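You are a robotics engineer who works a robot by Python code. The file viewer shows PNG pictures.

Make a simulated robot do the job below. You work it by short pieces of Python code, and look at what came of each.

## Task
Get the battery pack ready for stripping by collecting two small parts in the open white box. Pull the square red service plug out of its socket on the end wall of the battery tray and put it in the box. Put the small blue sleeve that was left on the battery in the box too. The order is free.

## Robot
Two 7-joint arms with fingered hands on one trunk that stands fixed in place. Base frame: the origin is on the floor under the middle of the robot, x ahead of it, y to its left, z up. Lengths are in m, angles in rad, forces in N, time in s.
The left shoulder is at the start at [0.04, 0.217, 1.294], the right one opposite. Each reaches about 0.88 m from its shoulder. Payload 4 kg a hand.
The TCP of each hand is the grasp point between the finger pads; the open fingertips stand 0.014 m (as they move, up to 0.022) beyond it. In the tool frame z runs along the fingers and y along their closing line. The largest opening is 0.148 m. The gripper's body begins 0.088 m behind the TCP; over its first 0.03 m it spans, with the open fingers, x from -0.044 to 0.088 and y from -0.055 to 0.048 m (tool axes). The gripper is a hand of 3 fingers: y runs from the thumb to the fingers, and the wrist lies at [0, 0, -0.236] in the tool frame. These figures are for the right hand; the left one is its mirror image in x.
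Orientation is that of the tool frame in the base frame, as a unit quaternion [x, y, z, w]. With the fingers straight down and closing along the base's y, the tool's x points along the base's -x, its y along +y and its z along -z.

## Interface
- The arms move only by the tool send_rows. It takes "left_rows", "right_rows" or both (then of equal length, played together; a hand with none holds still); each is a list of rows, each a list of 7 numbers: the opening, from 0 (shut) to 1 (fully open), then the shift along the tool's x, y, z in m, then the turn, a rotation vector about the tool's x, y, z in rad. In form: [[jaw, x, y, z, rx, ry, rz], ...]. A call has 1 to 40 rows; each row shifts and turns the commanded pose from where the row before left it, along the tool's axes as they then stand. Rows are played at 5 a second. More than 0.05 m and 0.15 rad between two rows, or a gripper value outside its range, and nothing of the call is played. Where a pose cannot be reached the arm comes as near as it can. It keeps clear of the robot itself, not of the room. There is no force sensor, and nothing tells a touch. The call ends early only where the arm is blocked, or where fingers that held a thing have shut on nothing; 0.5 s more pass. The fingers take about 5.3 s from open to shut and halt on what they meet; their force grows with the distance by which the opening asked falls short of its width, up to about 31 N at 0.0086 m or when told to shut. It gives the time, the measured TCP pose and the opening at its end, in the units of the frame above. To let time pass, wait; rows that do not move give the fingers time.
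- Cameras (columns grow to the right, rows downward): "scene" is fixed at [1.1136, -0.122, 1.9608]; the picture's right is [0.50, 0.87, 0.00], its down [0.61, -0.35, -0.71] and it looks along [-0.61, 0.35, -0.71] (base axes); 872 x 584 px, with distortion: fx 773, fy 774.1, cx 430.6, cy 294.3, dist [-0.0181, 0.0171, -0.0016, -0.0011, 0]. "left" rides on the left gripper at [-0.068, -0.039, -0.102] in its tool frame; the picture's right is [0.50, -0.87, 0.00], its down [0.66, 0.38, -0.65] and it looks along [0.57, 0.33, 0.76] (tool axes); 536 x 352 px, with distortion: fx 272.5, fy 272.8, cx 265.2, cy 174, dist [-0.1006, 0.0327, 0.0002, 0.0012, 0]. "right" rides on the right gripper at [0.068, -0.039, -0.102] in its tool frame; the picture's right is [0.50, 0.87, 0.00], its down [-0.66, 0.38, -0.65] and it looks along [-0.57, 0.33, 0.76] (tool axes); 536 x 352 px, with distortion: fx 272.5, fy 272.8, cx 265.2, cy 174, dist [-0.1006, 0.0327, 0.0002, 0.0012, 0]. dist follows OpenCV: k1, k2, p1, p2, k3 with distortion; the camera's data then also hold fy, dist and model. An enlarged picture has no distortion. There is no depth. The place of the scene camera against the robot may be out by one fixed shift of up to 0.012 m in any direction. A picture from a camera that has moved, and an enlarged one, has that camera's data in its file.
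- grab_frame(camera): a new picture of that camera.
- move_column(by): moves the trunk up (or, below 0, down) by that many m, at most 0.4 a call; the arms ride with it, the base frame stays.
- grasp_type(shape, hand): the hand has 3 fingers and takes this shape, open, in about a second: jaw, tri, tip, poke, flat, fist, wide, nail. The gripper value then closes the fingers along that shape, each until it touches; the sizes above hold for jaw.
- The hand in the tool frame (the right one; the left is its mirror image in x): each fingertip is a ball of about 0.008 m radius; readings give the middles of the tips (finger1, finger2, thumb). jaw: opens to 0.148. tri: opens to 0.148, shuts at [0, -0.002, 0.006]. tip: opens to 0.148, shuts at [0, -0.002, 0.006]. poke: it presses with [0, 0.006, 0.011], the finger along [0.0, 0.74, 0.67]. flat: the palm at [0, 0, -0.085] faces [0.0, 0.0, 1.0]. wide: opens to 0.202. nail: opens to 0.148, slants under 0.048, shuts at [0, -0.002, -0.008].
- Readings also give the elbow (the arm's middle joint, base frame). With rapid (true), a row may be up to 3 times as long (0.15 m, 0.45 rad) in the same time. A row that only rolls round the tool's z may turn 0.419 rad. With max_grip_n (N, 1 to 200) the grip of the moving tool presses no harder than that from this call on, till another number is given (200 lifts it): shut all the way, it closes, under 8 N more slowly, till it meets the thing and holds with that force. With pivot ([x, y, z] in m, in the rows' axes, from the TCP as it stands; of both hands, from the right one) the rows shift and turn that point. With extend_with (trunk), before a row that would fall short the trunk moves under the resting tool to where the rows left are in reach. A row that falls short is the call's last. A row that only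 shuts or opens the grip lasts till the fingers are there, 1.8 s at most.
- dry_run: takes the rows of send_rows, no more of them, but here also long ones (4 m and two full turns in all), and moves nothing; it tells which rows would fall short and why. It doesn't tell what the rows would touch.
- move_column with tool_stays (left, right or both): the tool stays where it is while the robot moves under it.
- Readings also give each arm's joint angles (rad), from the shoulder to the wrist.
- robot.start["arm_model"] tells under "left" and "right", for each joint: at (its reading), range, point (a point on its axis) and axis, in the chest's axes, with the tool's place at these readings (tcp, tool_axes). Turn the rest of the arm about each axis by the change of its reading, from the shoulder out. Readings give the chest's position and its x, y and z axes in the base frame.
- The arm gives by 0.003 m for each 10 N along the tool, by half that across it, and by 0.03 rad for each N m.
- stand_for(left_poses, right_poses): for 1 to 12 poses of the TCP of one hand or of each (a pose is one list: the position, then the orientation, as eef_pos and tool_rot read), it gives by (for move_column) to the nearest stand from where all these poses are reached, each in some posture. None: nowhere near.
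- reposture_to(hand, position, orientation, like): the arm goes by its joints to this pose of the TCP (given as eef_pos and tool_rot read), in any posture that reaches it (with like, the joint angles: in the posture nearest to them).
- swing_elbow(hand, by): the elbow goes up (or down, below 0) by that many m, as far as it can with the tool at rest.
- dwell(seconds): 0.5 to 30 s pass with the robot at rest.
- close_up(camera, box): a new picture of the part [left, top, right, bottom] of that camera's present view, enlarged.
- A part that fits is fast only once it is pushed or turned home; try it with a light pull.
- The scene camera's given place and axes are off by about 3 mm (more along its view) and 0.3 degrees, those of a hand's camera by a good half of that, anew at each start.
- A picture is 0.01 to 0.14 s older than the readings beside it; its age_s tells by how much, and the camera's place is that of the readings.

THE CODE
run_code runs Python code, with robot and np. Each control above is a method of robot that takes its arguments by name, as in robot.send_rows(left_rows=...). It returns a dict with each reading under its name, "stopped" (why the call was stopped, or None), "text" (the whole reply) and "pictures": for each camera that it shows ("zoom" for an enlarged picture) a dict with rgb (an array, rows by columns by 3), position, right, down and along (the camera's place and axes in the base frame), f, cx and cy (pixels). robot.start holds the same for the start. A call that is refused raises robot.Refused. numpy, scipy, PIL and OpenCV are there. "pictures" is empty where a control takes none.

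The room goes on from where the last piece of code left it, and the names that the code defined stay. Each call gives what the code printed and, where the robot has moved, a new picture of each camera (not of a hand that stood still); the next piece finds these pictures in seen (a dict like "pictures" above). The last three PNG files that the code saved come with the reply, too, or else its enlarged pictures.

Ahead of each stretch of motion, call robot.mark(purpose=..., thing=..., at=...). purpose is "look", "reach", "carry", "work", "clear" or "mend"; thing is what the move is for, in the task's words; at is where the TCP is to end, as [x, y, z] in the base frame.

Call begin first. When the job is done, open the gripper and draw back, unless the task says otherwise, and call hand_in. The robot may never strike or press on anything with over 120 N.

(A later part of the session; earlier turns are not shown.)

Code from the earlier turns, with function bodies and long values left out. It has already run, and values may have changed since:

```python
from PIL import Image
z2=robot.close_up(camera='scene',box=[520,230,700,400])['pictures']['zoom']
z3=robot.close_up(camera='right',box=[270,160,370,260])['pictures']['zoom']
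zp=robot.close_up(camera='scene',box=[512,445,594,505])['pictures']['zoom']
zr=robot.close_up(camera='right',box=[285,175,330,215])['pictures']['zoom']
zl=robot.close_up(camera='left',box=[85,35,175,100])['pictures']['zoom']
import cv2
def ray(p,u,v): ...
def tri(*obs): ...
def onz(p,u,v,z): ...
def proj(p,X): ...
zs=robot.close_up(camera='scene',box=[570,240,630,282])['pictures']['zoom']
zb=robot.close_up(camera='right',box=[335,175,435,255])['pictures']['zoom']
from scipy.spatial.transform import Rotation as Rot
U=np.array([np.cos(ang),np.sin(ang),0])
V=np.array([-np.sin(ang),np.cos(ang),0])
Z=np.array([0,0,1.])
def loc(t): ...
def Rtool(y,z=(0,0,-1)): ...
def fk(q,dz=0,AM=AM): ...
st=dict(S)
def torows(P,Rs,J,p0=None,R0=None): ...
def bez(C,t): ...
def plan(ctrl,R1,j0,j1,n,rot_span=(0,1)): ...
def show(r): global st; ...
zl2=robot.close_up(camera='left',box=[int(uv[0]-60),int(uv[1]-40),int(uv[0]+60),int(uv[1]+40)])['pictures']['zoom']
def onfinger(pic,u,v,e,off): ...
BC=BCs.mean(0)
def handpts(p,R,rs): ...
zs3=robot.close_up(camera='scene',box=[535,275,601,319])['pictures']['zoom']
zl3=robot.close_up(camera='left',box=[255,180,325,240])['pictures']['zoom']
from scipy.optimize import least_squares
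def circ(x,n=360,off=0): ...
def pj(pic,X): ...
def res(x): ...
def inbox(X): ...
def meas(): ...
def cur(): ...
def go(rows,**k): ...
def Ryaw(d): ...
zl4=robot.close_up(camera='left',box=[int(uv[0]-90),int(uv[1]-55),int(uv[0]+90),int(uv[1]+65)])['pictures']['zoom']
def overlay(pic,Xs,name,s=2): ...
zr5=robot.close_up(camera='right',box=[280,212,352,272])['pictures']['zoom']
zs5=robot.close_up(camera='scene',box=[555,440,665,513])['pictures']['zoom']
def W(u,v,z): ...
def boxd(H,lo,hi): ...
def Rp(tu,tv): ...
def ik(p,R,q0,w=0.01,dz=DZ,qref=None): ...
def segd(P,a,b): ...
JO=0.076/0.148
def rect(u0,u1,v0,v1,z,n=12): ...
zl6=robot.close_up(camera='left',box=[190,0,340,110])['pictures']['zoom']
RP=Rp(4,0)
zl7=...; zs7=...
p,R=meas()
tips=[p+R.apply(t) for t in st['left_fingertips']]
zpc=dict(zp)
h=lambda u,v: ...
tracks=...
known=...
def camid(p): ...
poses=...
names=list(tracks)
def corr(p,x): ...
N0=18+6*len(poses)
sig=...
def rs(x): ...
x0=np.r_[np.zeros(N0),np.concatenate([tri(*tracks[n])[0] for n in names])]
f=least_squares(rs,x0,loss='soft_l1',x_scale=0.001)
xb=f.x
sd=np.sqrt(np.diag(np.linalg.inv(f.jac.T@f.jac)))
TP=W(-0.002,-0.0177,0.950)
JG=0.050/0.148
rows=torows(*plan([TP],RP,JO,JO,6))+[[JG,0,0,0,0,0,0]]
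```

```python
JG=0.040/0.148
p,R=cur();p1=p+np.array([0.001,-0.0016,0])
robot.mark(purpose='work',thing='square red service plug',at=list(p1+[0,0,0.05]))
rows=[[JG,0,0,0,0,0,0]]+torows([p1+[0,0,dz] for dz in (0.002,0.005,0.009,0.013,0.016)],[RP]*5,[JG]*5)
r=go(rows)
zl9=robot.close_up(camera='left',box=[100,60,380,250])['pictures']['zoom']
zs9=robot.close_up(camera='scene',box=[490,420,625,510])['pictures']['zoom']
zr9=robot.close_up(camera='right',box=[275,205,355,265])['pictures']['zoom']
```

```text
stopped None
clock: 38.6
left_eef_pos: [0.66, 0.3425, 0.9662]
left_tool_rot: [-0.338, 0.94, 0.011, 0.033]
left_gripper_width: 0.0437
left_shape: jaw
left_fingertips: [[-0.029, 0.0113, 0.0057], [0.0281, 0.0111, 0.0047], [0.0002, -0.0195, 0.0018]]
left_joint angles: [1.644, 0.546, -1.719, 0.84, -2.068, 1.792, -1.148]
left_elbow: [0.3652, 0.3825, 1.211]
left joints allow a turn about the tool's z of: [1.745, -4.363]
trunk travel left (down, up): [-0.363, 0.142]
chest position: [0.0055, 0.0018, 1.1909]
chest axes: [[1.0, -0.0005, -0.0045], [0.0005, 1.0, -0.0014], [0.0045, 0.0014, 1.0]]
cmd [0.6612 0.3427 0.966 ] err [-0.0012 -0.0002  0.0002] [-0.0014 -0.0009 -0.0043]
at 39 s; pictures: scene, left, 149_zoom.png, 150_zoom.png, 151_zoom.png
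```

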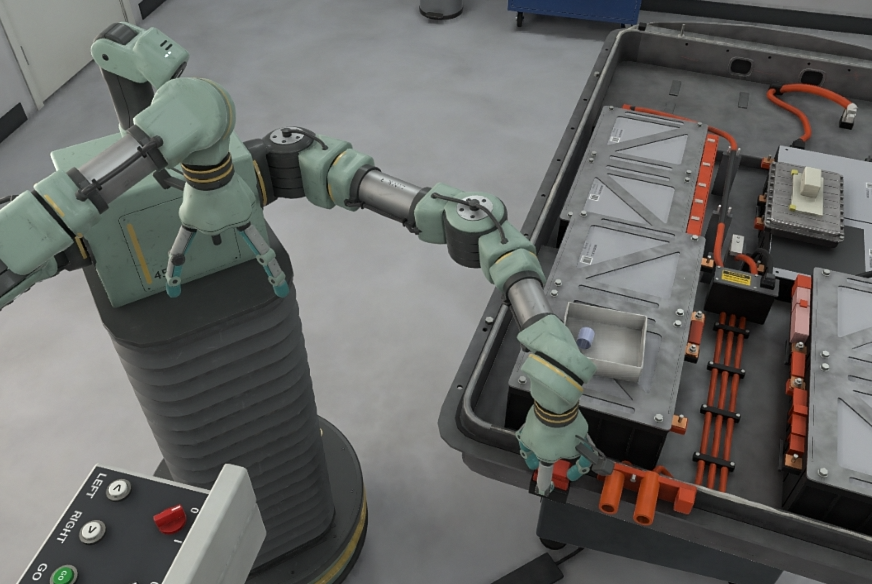

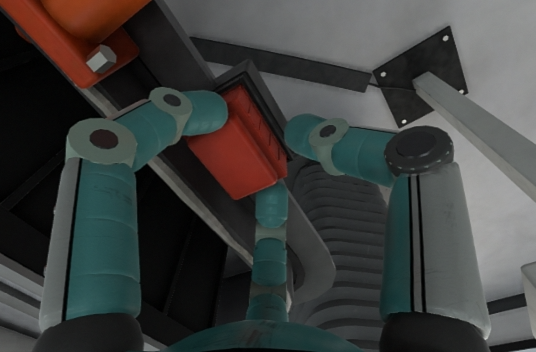

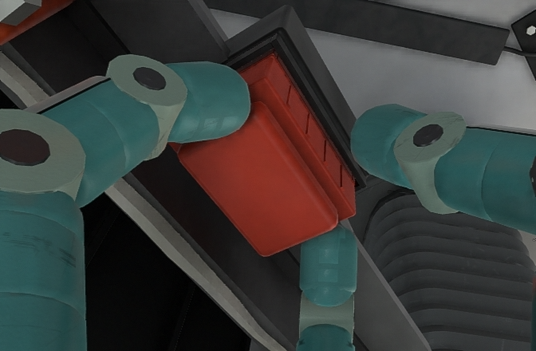

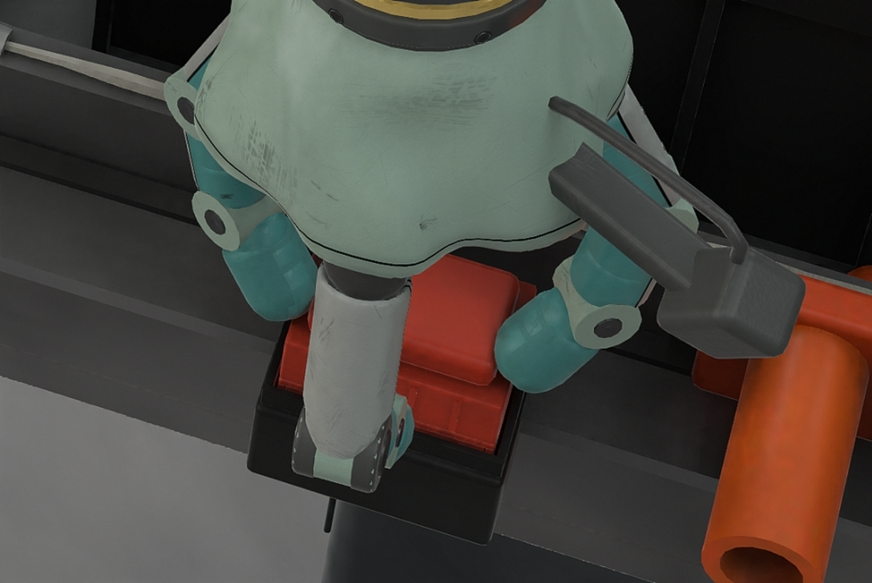

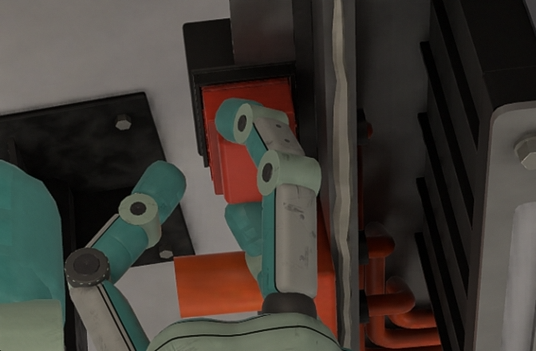

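```python
g=robot.grab_frame(camera='left');print(g['text'])
Image.fromarray(cv2.resize(g['pictures']['left']['rgb'],None,fx=2,fy=2,interpolation=cv2.INTER_CUBIC)).save('a.png')
RQ=RP*Rot.from_rotvec([0,0,-2*np.pi/3]);print(RQ.apply([0,-1,0])@U,RQ.apply([0,-1,0])@V,RQ.apply([-0.068,-0.039,-0.102])@np.c_[U,V,Z])
rows=torows([W(-0.002,-0.018,0.995),W(-0.002,-0.018,0.995),W(-0.002,-0.018,0.949),W(0,-0.016,1.0),W(-0.01,0.0,1.06),W(-0.02,0.05,1.11),np.r_[BC[:2],1.11],np.r_[BC[:2],1.06]],[RP]+[RQ]*7,[JO]*8)
print(robot.dry_run(left_rows=rows)['text'])
print([list((meas()[0]+meas()[1].apply(t)).round(4)) for t in st['left_fingertips']])
print(robot.dry_run(left_rows=[[JG,0,0,0,0,0,0]])['text'])
```

```text
taken
0.8639158094271044 0.4999999999999997 [-0.0073  0.0784  0.1017]
every row is in reach
left fingertips at the last pose, as now bent (base frame): [[0.506, 0.527, 1.052], [0.56, 0.506, 1.055], [0.544, 0.546, 1.059]]
[[np.float64(0.6754), np.float64(0.3699), np.float64(0.9625)], [np.float64(0.6316), np.float64(0.3334), np.float64(0.9595)], [np.float64(0.6724), np.float64(0.3274), np.float64(0.9644)]]
every row is in reach
left fingertips at the last pose, as now bent (base frame): [[0.676, 0.37, 0.962], [0.631, 0.334, 0.959], [0.674, 0.327, 0.964]]
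at 39 s; pictures: scene, a.png
```

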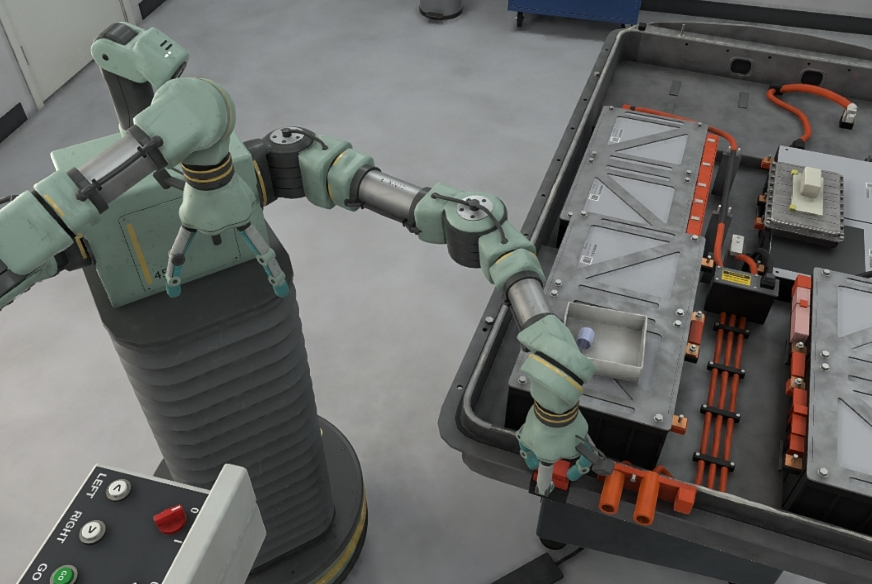

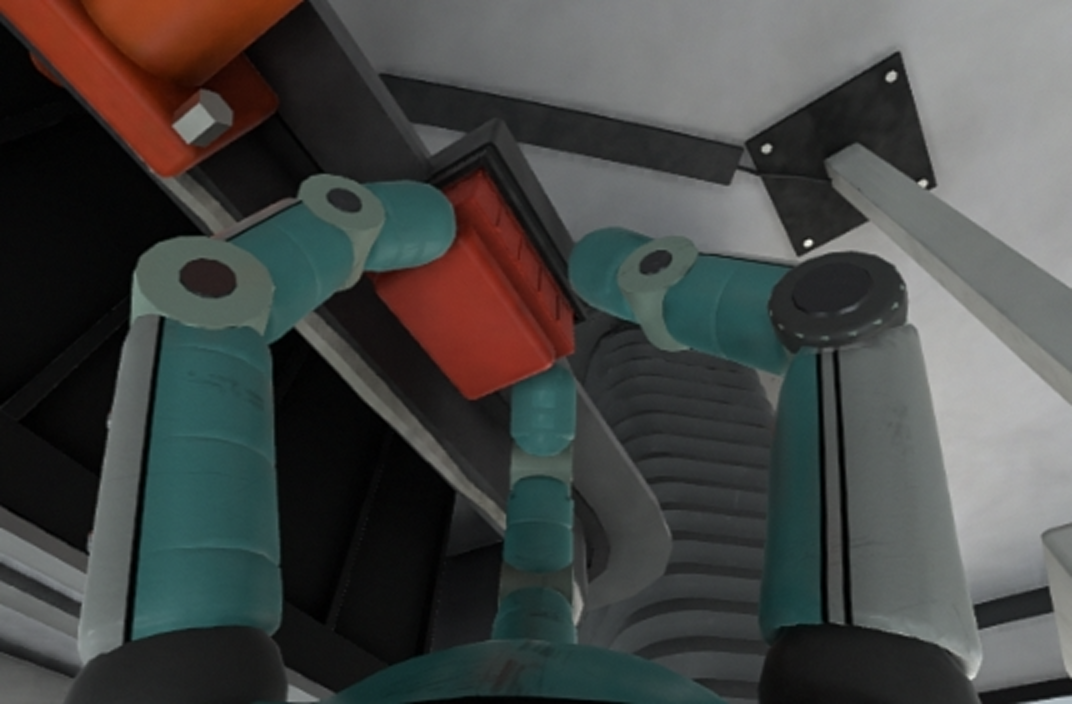

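```python
JO=0.073/0.148
TP=W(-0.0015,-0.016,0.949)
robot.mark(purpose='mend',thing='square red service plug',at=list(TP))
P,Rs,J=plan([W(-0.0015,-0.017,0.989)],RP,JG,JO,5)
rows=torows(P,Rs,J)
w=np.array([0.4,0.8,1,1,1,1,0.8,0.4]);w=w/w.sum()*(-2*np.pi/3)
rows+=[[JO,0,0,0,0,0,float(a)] for a in w]
d=robot.dry_run(left_rows=rows);print(d['text'])
if 'every row is in reach' in d['text']:
    r=go(rows)
    model=rect(-.027,.0246,-.0195,.016,.952)+rect(.063,.12,.016,.027,.971)+list(np.linspace(W(-.08,.0255,.962),W(.06,.0255,.962),30))
    zl10=robot.close_up(camera='left',box=[130,10,400,190])['pictures']['zoom']
    overlay(zl10,model,'ov.png')
    zs10=robot.close_up(camera='scene',box=[470,370,650,520])['pictures']['zoom']
    p,R=meas();overlay(corr(zs10,xb),model+[p+R.apply(t) for t in st['left_fingertips']],'ov2.png',1)
    zr10=robot.close_up(camera='right',box=[260,200,410,320])['pictures']['zoom']
    Image.fromarray(zr10['rgb']).save('a.png')
```

```text
every row is in reach
left fingertips at the last pose, as now bent (base frame): [[0.629, 0.345, 0.982], [0.683, 0.324, 0.984], [0.667, 0.364, 0.988]]
stopped None
clock: 41.8
left_eef_pos: [0.6588, 0.3449, 0.9876]
left_tool_rot: [0.984, -0.174, 0.023, -0.027]
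left_gripper_width: 0.072
left_shape: jaw
left_fingertips: [[-0.0384, 0.0218, 0.0062], [0.0389, 0.0227, 0.0063], [0.0001, -0.0439, 0.0056]]
left_joint angles: [1.6, 0.548, -1.492, 0.834, -2.321, 1.97, 0.855]
left_elbow: [0.3649, 0.3805, 1.2062]
left joints allow a turn about the tool's z of: [3.84, -2.269]
trunk travel left (down, up): [-0.363, 0.142]
chest position: [0.006, 0.001, 1.1933]
chest axes: [[1.0, 0.0, -0.0049], [0.0, 1.0, -0.0012], [0.0049, 0.0012, 1.0]]
cmd [0.6601 0.3452 0.989 ] err [-0.0013 -0.0003 -0.0014] [ 0.0004 -0.0012  0.0025]
at 42 s; pictures: scene, left, ov.png, ov2.png, a.png
```

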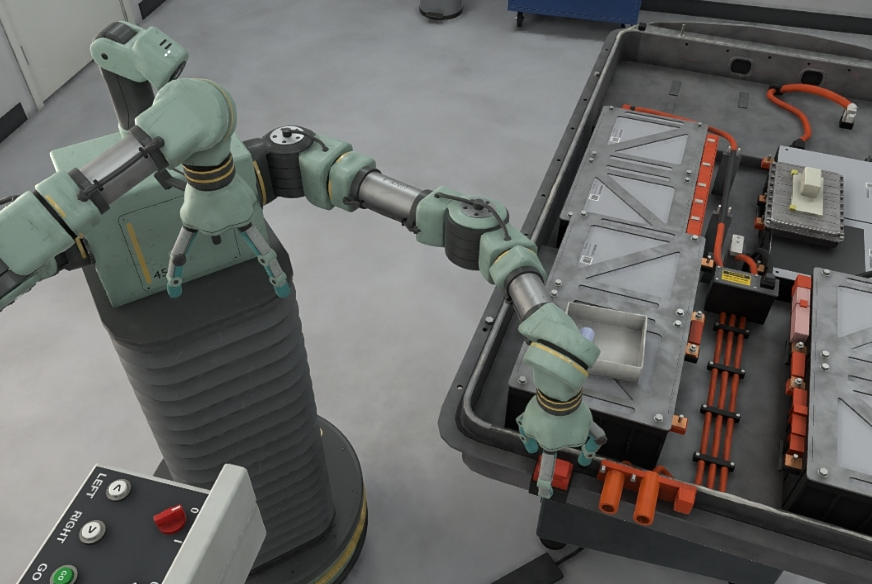

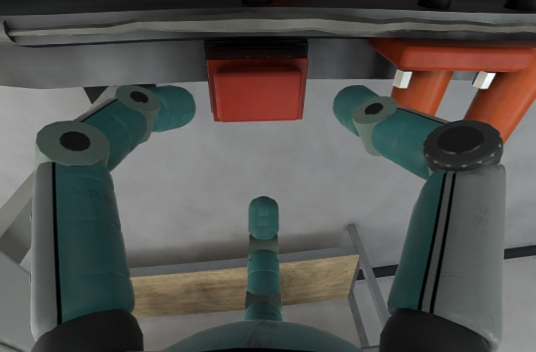

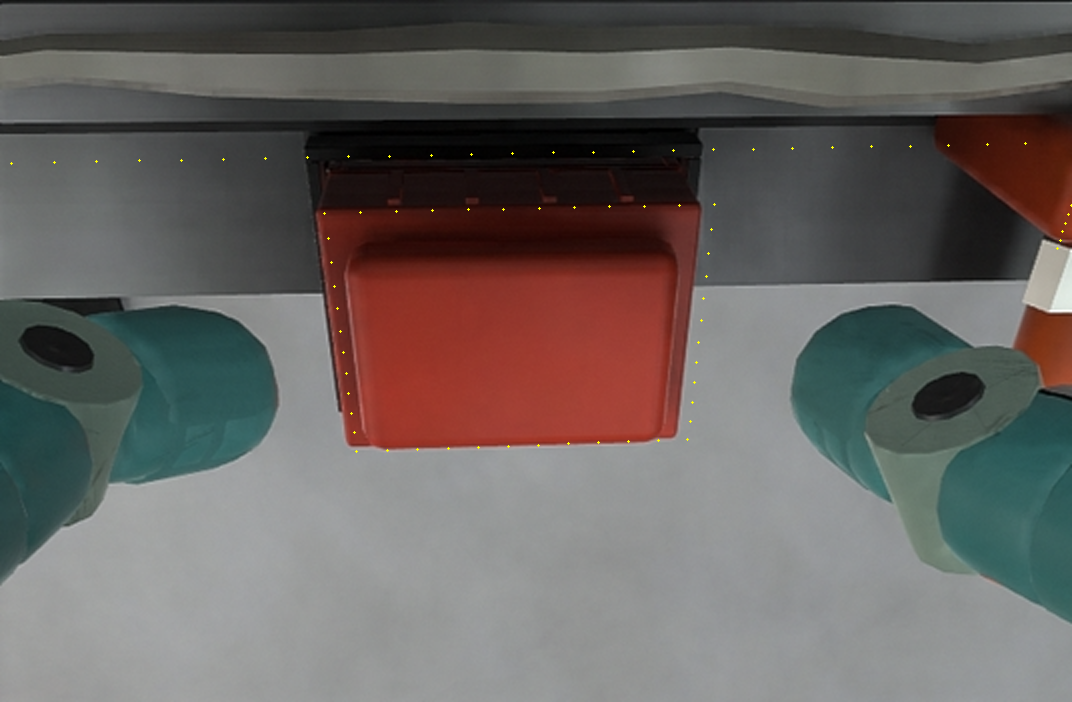

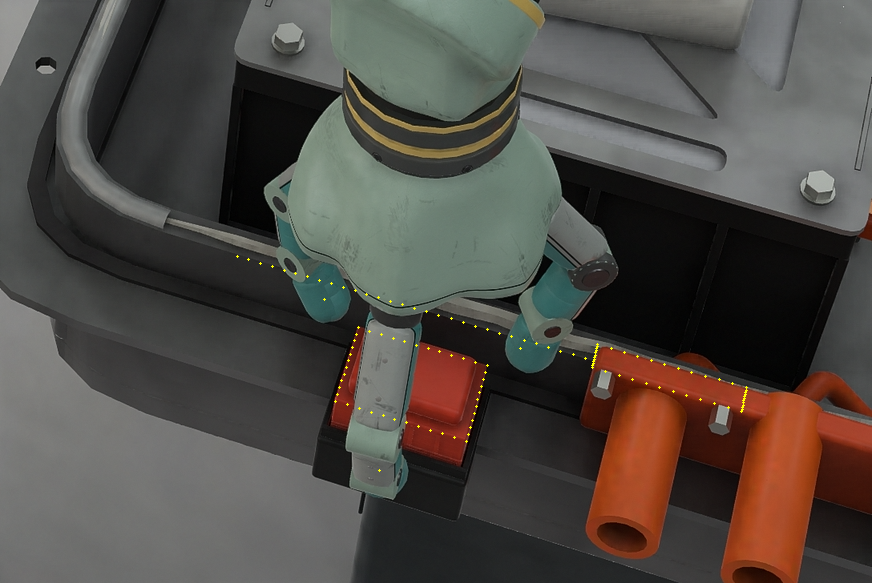

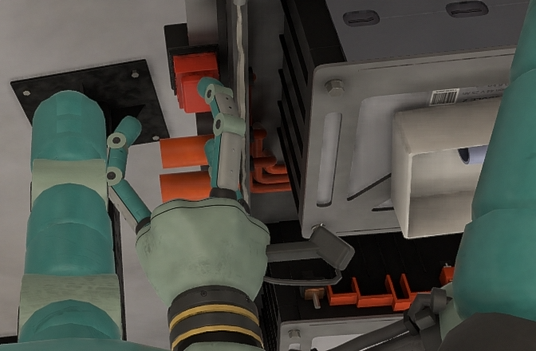

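```python
TP=W(-0.002,-0.0152,0.950)
robot.mark(purpose='reach',thing='square red service plug',at=list(TP))
rows=torows(*plan([TP],RQ,JO,JO,6))+[[0,0,0,0,0,0,0]]*3
r=go(rows)
def looks():
    a=robot.close_up(camera='left',box=[120,40,410,240])['pictures']['zoom']
    b=robot.close_up(camera='scene',box=[490,420,625,510])['pictures']['zoom']
    c=robot.close_up(camera='right',box=[275,205,355,265])['pictures']['zoom']
    p,R=meas();print('tcp',loc((p,0))[0],'tips',[loc((p+R.apply(t),0))[0] for t in st['left_fingertips']])
    return a,b,c
L1=looks()
```

```text
stopped None
clock: 46.7
left_eef_pos: [0.6591, 0.3449, 0.9484]
left_tool_rot: [0.984, -0.176, 0.02, -0.023]
left_gripper_width: 0.0441
left_shape: jaw
left_fingertips: [[-0.0289, 0.0205, 0.0057], [0.0061, 0.0048, 0.004], [-0.0007, -0.0341, 0.0057]]
left_joint angles: [1.527, 0.552, -1.471, 0.84, -2.314, 1.899, 0.89]
left_elbow: [0.3676, 0.3853, 1.1821]
left joints allow a turn about the tool's z of: [4.014, -2.269]
trunk travel left (down, up): [-0.363, 0.142]
chest position: [0.0067, 0.0021, 1.1924]
chest axes: [[1.0, -0.0002, -0.0062], [0.0002, 1.0, -0.0015], [0.0062, 0.0015, 1.0]]
cmd [0.6586 0.3462 0.95  ] err [ 0.0005 -0.0013 -0.0016] [-0.0064  0.0062 -0.0015]
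tcp [-0.0025 -0.0166  0.9484] tips [array([-0.0342, -0.0017,  0.9407]), array([-0.0033, -0.0242,  0.9443]), array([0.027 , 0.0011, 0.9445])]
at 47 s; pictures: scene, left, 164_zoom.png, 165_zoom.png, 166_zoom.png
```

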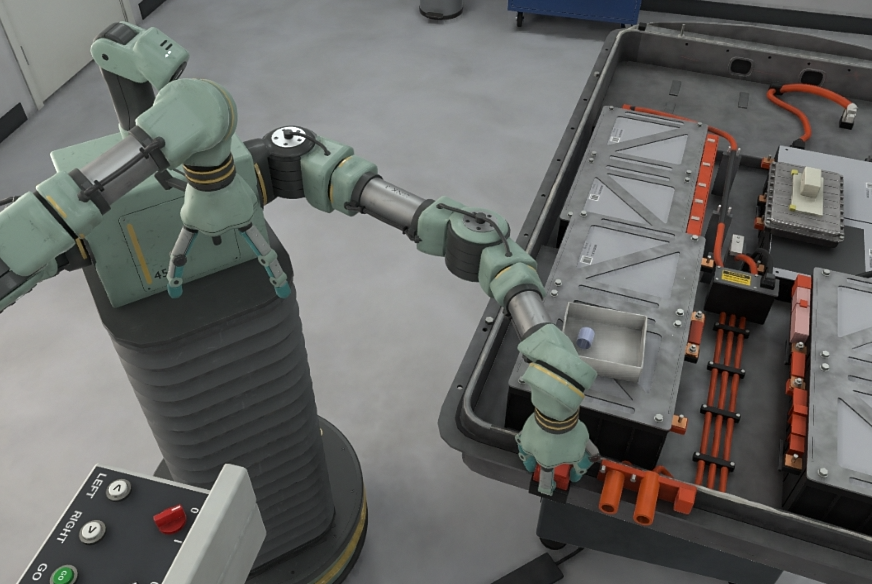

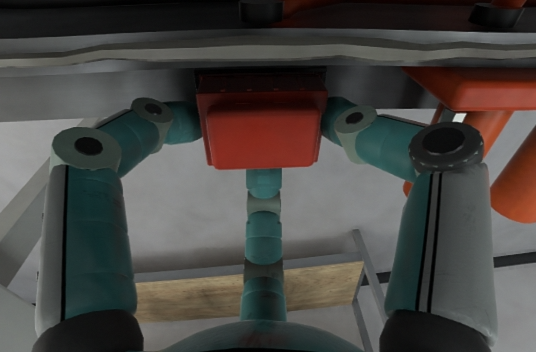

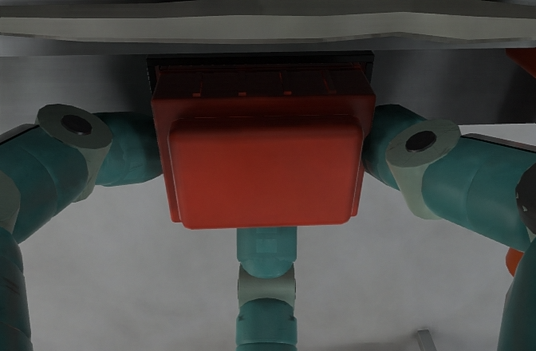

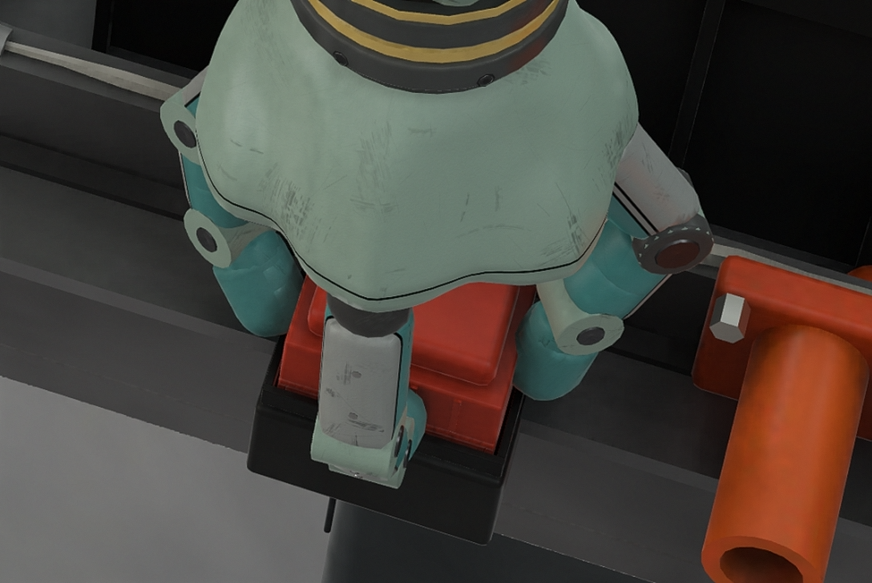

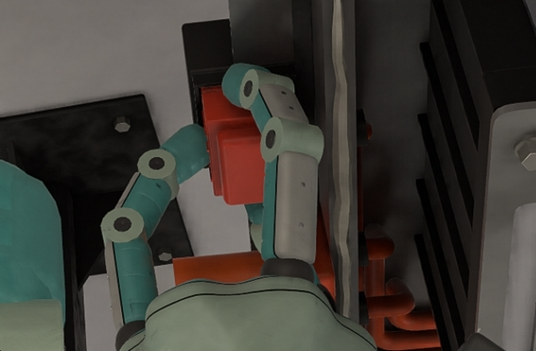

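```python
p,R=cur()
robot.mark(purpose='work',thing='square red service plug',at=list(p+[0,0,0.05]))
rows=torows([p+[0,0,dz] for dz in (0.002,0.005,0.008,0.011,0.014)],[RQ]*5,[0]*5)
r=go(rows)
L2=looks()
```

```text
stopped None
clock: 48.3
left_eef_pos: [0.6588, 0.3446, 0.9645]
left_tool_rot: [0.984, -0.177, 0.026, -0.025]
left_gripper_width: 0.0429
left_shape: jaw
left_fingertips: [[-0.0246, 0.0225, 0.0041], [-0.0016, -0.0007, -0.0008], [-0.0003, -0.0335, 0.0045]]
left_joint angles: [1.553, 0.562, -1.477, 0.857, -2.314, 1.915, 0.887]
left_elbow: [0.3648, 0.3848, 1.1904]
left joints allow a turn about the tool's z of: [3.84, -2.269]
trunk travel left (down, up): [-0.363, 0.142]
chest position: [0.0049, 0.0007, 1.1932]
chest axes: [[1.0, 0.0001, -0.0043], [-0.0001, 1.0, -0.0008], [0.0043, 0.0008, 1.0]]
cmd [0.6586 0.3462 0.964 ] err [ 0.0002 -0.0016  0.0005] [-0.0045 -0.0062 -0.0037]
tcp [-0.0029 -0.0166  0.9645] tips [array([-0.0343, -0.0065,  0.9581]), array([-0.0031, -0.0149,  0.9653]), array([0.0263, 0.0003, 0.962 ])]
at 48 s; pictures: scene, left, 169_zoom.png, 170_zoom.png, 171_zoom.png
```

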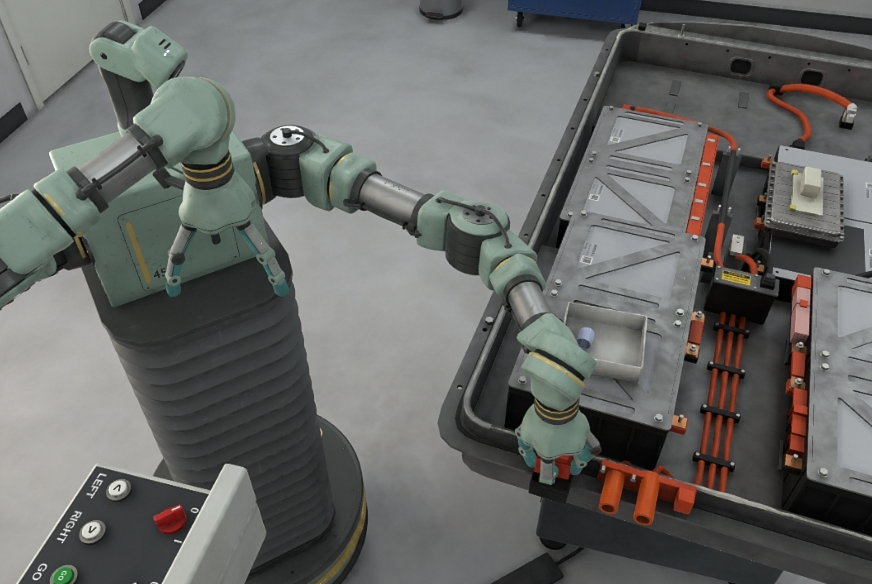

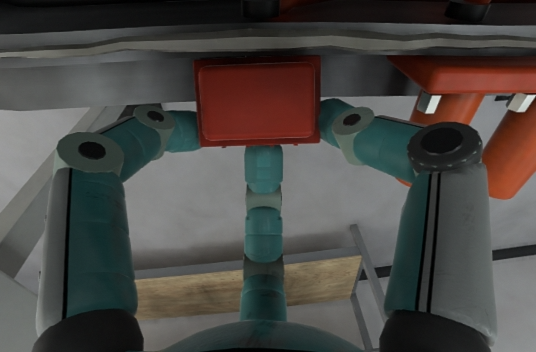

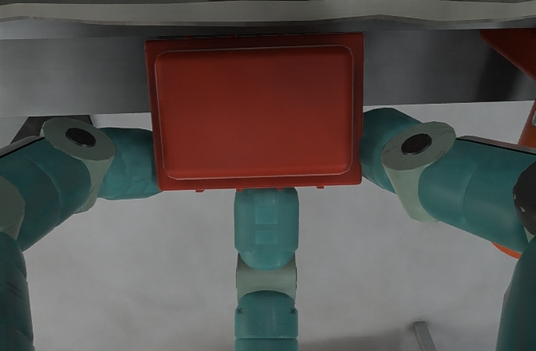

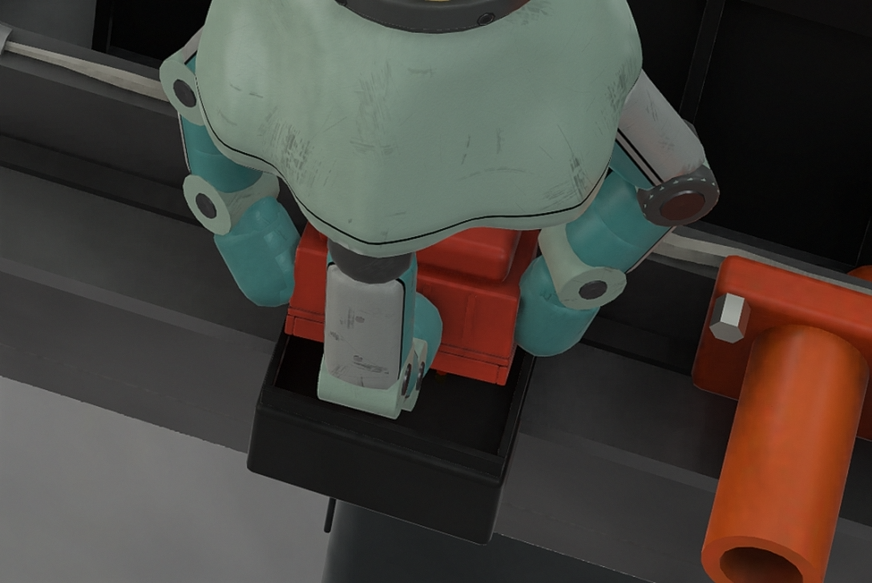

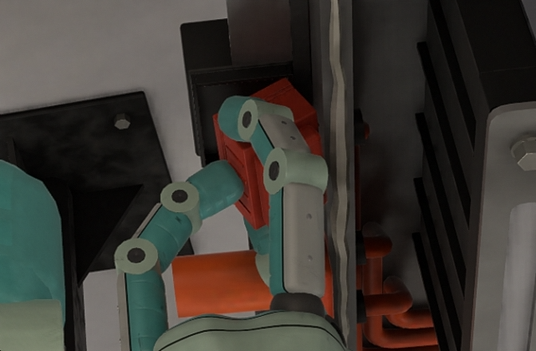

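```python
hw,hd=0.0258,0.0177
def fitplug(obs,x0=None):
    def rr(x):
        Rm=Rot.from_matrix(np.c_[U,V,Z])*Rot.from_rotvec(x[3:6]);o=[]
        for pic,(a,b,c),uv in obs:
            X=x[:3]+Rm.apply([a*hw,b*hd,-c*x[6]]);q=corr(pic,xb)
            o+=list((proj(q,X)-uv)/q['f']*((X-q['position'])@q['along'])*1000)
        return o+[(x[6]-0.024)*100]
    f=least_squares(rr,np.r_[meas()[0]+0.02*V,-0.5,0,0,0.024],x_scale=[.001]*3+[.03]*3+[.001])
    x=f.x;Rm=Rot.from_matrix(np.c_[U,V,Z])*Rot.from_rotvec(x[3:6])
    p,R=meas()
    print('top centre',loc((x[:3],0))[0],'rot',np.degrees(x[3:6]),'h',x[6],'res',np.round(f.fun,1))
    print('tips in plug',[Rm.inv().apply(p+R.apply(t)-x[:3]) for t in st['left_fingertips']])
    return x,Rm
a_,b_,c_=L2
xp,Rm=fitplug([(a_,(-1,1,0),(144,41)),(a_,(1,1,0),(363,32)),(a_,(-1,-1,0),(160,191)),(a_,(1,-1,0),(361,184)),(b_,(1,-1,0),(519,297)),(b_,(1,-1,1),(505,385)),(b_,(-1,-1,1),(285,334)),(c_,(-1,1,1),(287,78)),(c_,(-1,1,0),(316,110)),(c_,(-1,-1,1),(213,114))])
for cc in ((0,1,0),(0,1,1),(0,-1,1),(0,-1,0)): print(cc,loc((xp[:3]+Rm.apply([0,cc[1]*hd,-cc[2]*xp[6]]),0))[0])
zz=robot.close_up(camera='right',box=[295,212,340,247])['pictures']['zoom']
Image.fromarray(np.clip(255*(cv2.resize(zz['rgb'],None,fx=2,fy=2,interpolation=cv2.INTER_CUBIC)/255.)**0.6,0,255).astype('uint8')).save('a.png')
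zz=robot.close_up(camera='scene',box=[520,448,595,498])['pictures']['zoom']
Image.fromarray(np.clip(255*(zz['rgb']/255.)**0.6,0,255).astype('uint8')).save('b.png')
zz=robot.close_up(camera='left',box=[120,40,410,240])['pictures']['zoom']
Image.fromarray(zz['rgb']).save('c.png')
```

```text
top centre [-0.0055  0.0109  0.9644] rot [-22.6054  -6.1063   1.5586] h 0.022242265133315644 res [-0.4 -0.8  1.4 -1.2 -0.  -0.6  0.9 -0.3 -1.8  0.6 -0.6 -0.9 -0.7  0.6 -0.5  0.7 -0.8  1.1 -0.7  0.1 -0.2]
tips in plug [array([-0.0301, -0.0134, -0.0094]), array([ 0.0012, -0.0241, -0.0093]), array([ 0.0308, -0.009 , -0.0098])]
(0, 1, 0) [-0.0056  0.0272  0.9576]
(0, 1, 1) [-0.0031  0.0187  0.9372]
(0, -1, 1) [-0.0029 -0.014   0.9509]
(0, -1, 0) [-0.0054 -0.0055  0.9713]
at 48 s; pictures: a.png, b.png, c.png
```

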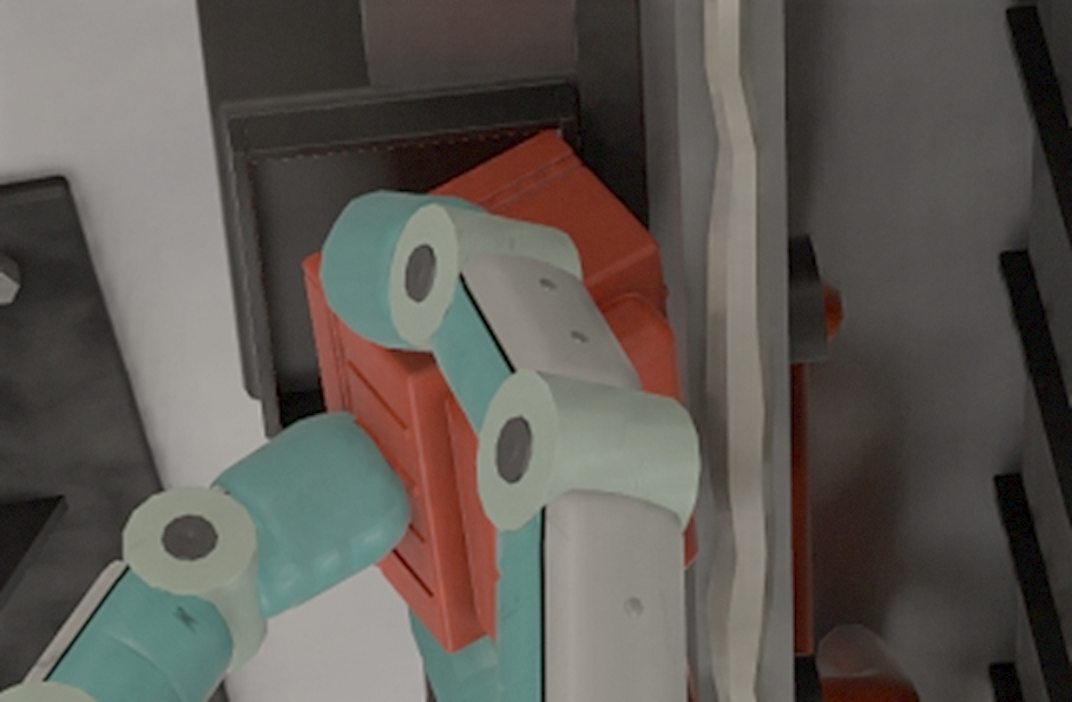

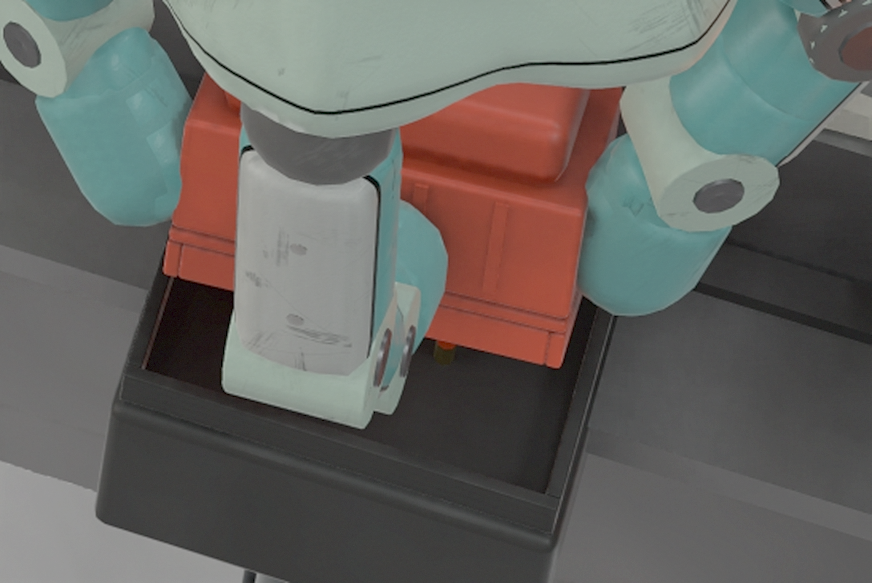

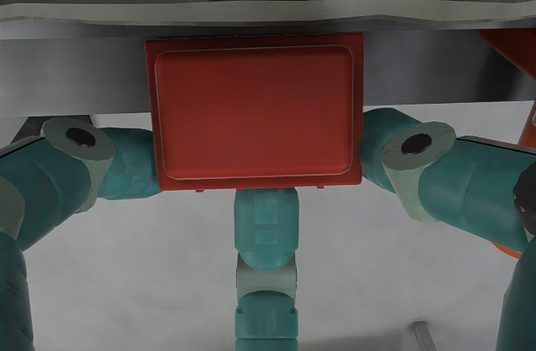

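```python
JG=0.034/0.148
r=go([[JG,0,0,0,0,0,0]]*2)
L3=looks()
```

```text
stopped None
clock: 49.0
left_eef_pos: [0.6592, 0.3457, 0.9639]
left_tool_rot: [0.984, -0.177, 0.023, -0.025]
left_gripper_width: 0.0425
left_shape: jaw
left_fingertips: [[-0.0246, 0.0225, 0.0041], [-0.0016, -0.0007, -0.0008], [-0.0003, -0.0335, 0.0045]]
left_joint angles: [1.553, 0.56, -1.48, 0.852, -2.314, 1.92, 0.883]
left_elbow: [0.3643, 0.387, 1.1932]
left joints allow a turn about the tool's z of: [3.84, -2.269]
trunk travel left (down, up): [-0.363, 0.142]
chest position: [0.0058, 0.0016, 1.1922]
chest axes: [[1.0, 0.0, -0.0052], [0.0, 1.0, -0.001], [0.0052, 0.001, 1.0]]
cmd [0.6586 0.3462 0.964 ] err [ 0.0006 -0.0005 -0.0001] [-0.0034 -0.0003 -0.0035]
tcp [-0.0019 -0.016   0.9639] tips [array([-0.0333, -0.0059,  0.9576]), array([-0.0021, -0.0143,  0.9647]), array([0.0273, 0.0009, 0.9613])]
at 49 s; pictures: scene, 177_zoom.png, 178_zoom.png, 179_zoom.png
```

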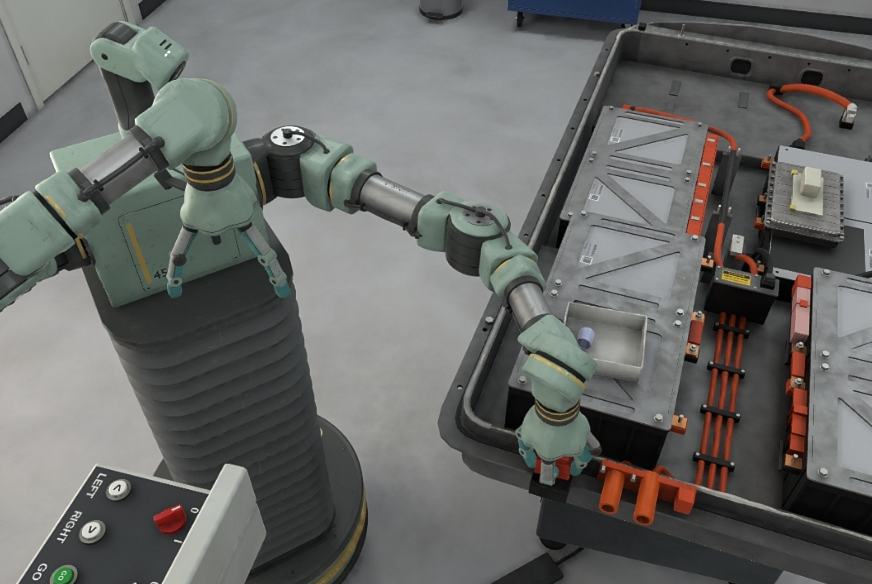

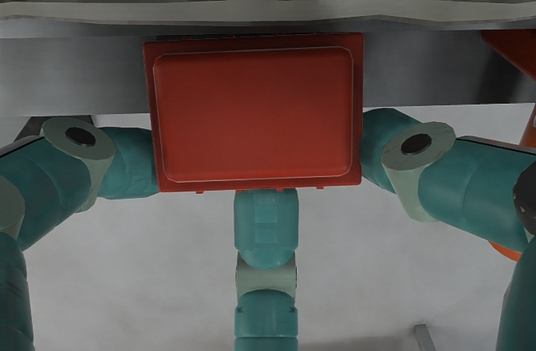

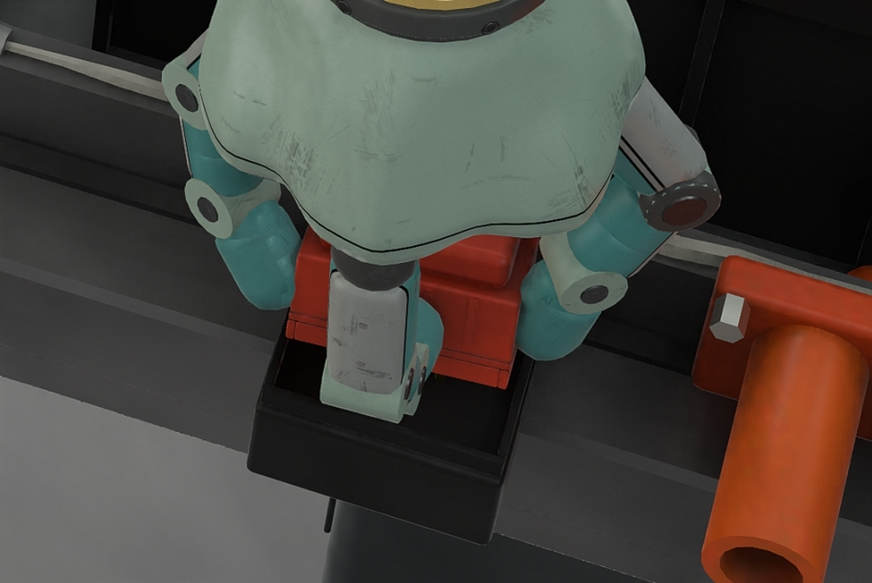

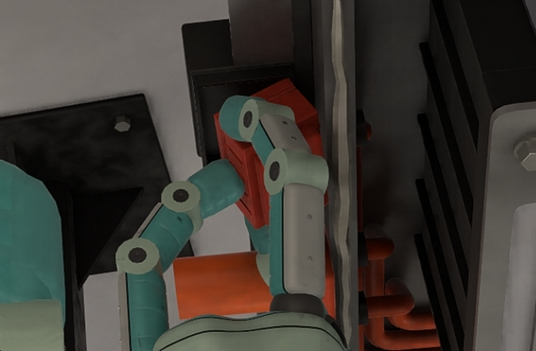

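```python
r=go([[JG,0,0,0,0,0,0]]*2,max_grip_n=13)
L4=looks()
```

```text
stopped None
clock: 50.0
left_eef_pos: [0.6587, 0.3454, 0.9644]
left_tool_rot: [0.984, -0.175, 0.023, -0.024]
left_gripper_width: 0.0437
left_shape: jaw
left_fingertips: [[-0.0268, 0.0214, 0.0048], [-0.0021, -0.0011, -0.0001], [-0.0005, -0.0327, 0.0051]]
left_joint angles: [1.555, 0.559, -1.48, 0.848, -2.314, 1.923, 0.883]
left_elbow: [0.3709, 0.3853, 1.1903]
left joints allow a turn about the tool's z of: [3.84, -2.269]
trunk travel left (down, up): [-0.363, 0.142]
chest position: [0.0054, 0.0013, 1.1922]
chest axes: [[1.0, 0.0, -0.0049], [0.0, 1.0, -0.0009], [0.0049, 0.0009, 1.0]]
cmd [0.6586 0.3462 0.964 ] err [ 0.0001 -0.0008  0.0004] [-0.0055 -0.0001  0.0004]
tcp [-0.0025 -0.0159  0.9644] tips [array([-0.034 , -0.0034,  0.9574]), array([-0.0026, -0.0135,  0.9645]), array([0.0259, 0.0009, 0.9611])]
at 50 s; pictures: scene, 182_zoom.png, 183_zoom.png, 184_zoom.png
```

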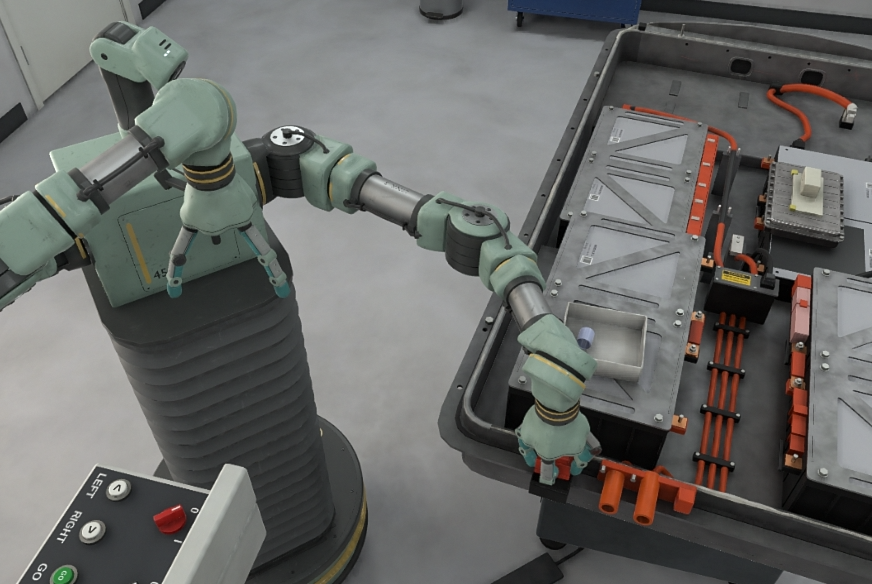

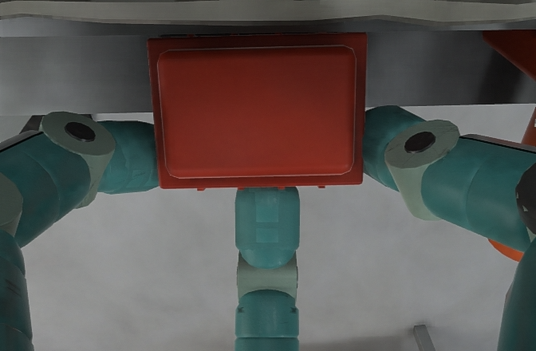

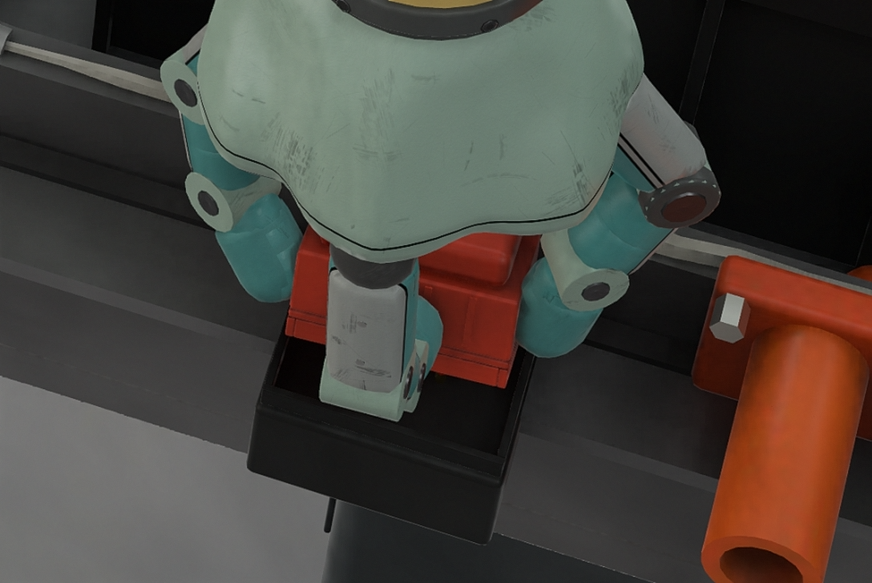

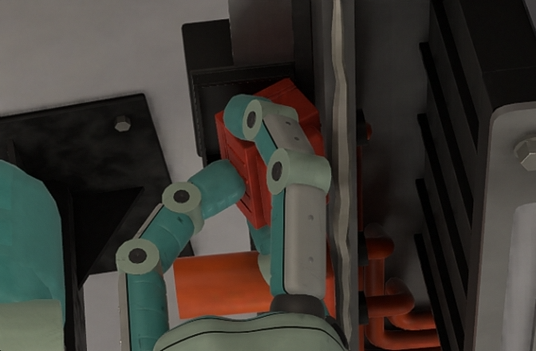

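```python
p,R=cur()
r=go(torows([p-0.002*V+0.001*Z,p-0.004*V+0.002*Z],[RQ]*2,[JG]*2))
L5=looks()
```

```text
stopped None
clock: 50.9
left_eef_pos: [0.6613, 0.3436, 0.9653]
left_tool_rot: [0.984, -0.176, 0.022, -0.025]
left_gripper_width: 0.0428
left_shape: jaw
left_fingertips: [[-0.0279, 0.0201, 0.0054], [-0.0021, -0.0011, -0.0001], [-0.0005, -0.0327, 0.0051]]
left_joint angles: [1.559, 0.546, -1.484, 0.833, -2.314, 1.923, 0.878]
left_elbow: [0.3679, 0.3809, 1.1928]
left joints allow a turn about the tool's z of: [3.84, -2.269]
trunk travel left (down, up): [-0.363, 0.142]
chest position: [0.0055, 0.002, 1.1922]
chest axes: [[1.0, 0.0002, -0.005], [-0.0002, 1.0, -0.0014], [0.005, 0.0014, 1.0]]
cmd [0.6612 0.3432 0.966 ] err [ 0.0001  0.0004 -0.0007] [-0.0031  0.0016 -0.0015]
tcp [-0.0016 -0.019   0.9653] tips [array([-0.0325, -0.0048,  0.9578]), array([-0.0017, -0.0166,  0.9654]), array([ 0.0268, -0.0022,  0.9621])]
at 51 s; pictures: scene, 187_zoom.png, 188_zoom.png, 189_zoom.png
```

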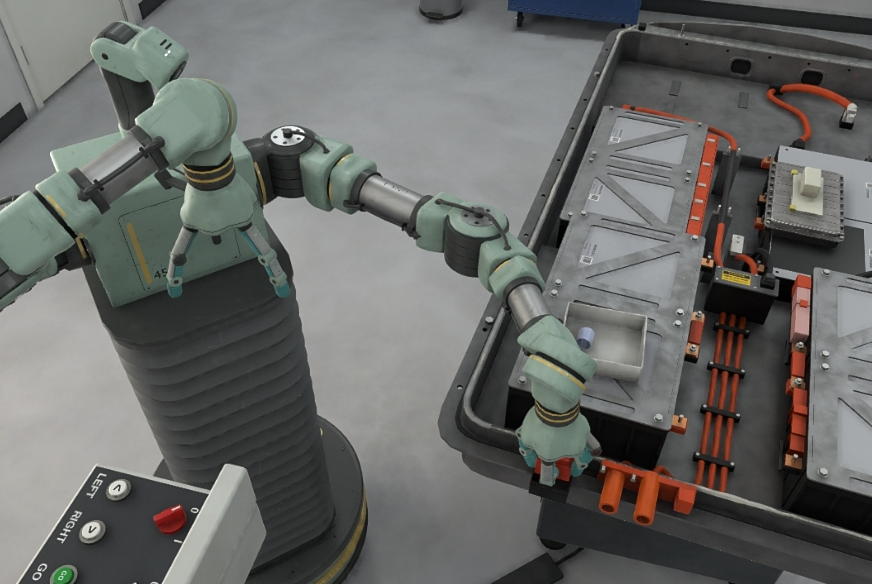

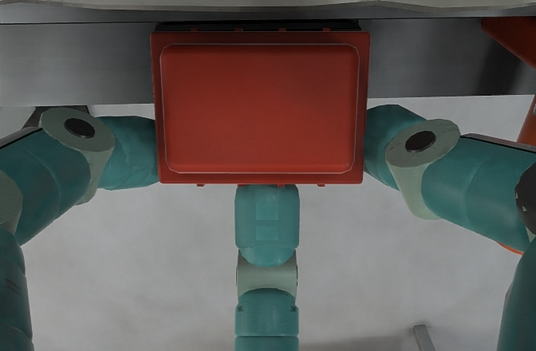

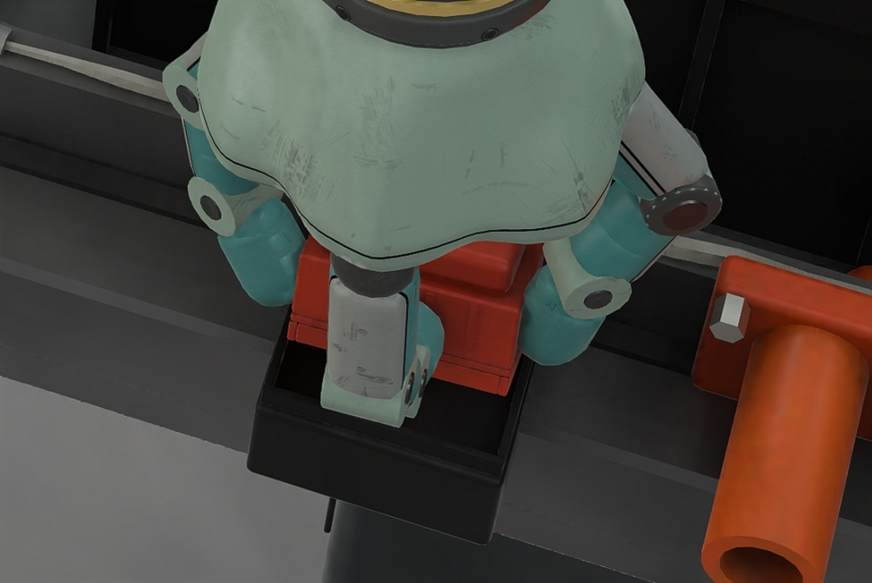

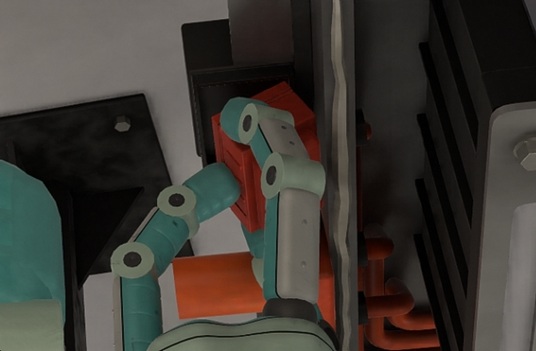

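```python
show(robot.dwell(seconds=2))
L6=looks()
def redbox(pic):
    im=pic['rgb'].astype(int);m=((im[...,0]>1.8*im[...,1])&(im[...,0]>50)).astype('uint8');m[:,430:]=0
    c=max(cv2.findContours(m,cv2.RETR_EXTERNAL,cv2.CHAIN_APPROX_NONE)[0],key=cv2.contourArea);return cv2.minAreaRect(c)
for L in (L2,L3,L4,L5,L6): print(redbox(L[0]))
```

```text
stopped None
clock: 52.9
left_eef_pos: [0.6615, 0.3431, 0.9655]
left_tool_rot: [0.984, -0.176, 0.023, -0.025]
left_gripper_width: 0.0428
left_shape: jaw
left_fingertips: [[-0.0279, 0.0201, 0.0054], [-0.0021, -0.0011, -0.0001], [-0.0005, -0.0327, 0.0051]]
left_joint angles: [1.559, 0.546, -1.482, 0.833, -2.314, 1.923, 0.878]
left_elbow: [0.3686, 0.3827, 1.1927]
trunk travel left (down, up): [-0.363, 0.142]
chest position: [0.0055, 0.0019, 1.1922]
chest axes: [[1.0, 0.0, -0.005], [0.0, 1.0, -0.0014], [0.005, 0.0014, 1.0]]
tcp [-0.0018 -0.0195  0.9655] tips [array([-0.0327, -0.0053,  0.9579]), array([-0.0019, -0.0171,  0.9656]), array([ 0.0266, -0.0027,  0.9623])]
((257.0069885253906, 113.9973373413086), (151.41209411621094, 218.5264129638672), 87.55757904052734)
((256.50225830078125, 114.84603881835938), (152.42970275878906, 220.32244873046875), 87.24750518798828)
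((259.7140197753906, 113.5819320678711), (151.5261993408203, 218.37388610839844), 87.82868957519531)
((260.6995849609375, 109.26061248779297), (152.72959899902344, 218.110107421875), 89.42127990722656)
((261.6862487792969, 108.4292221069336), (155.9352264404297, 219.96435546875), 88.67548370361328)
at 53 s; pictures: scene, 192_zoom.png, 193_zoom.png, 194_zoom.png
```

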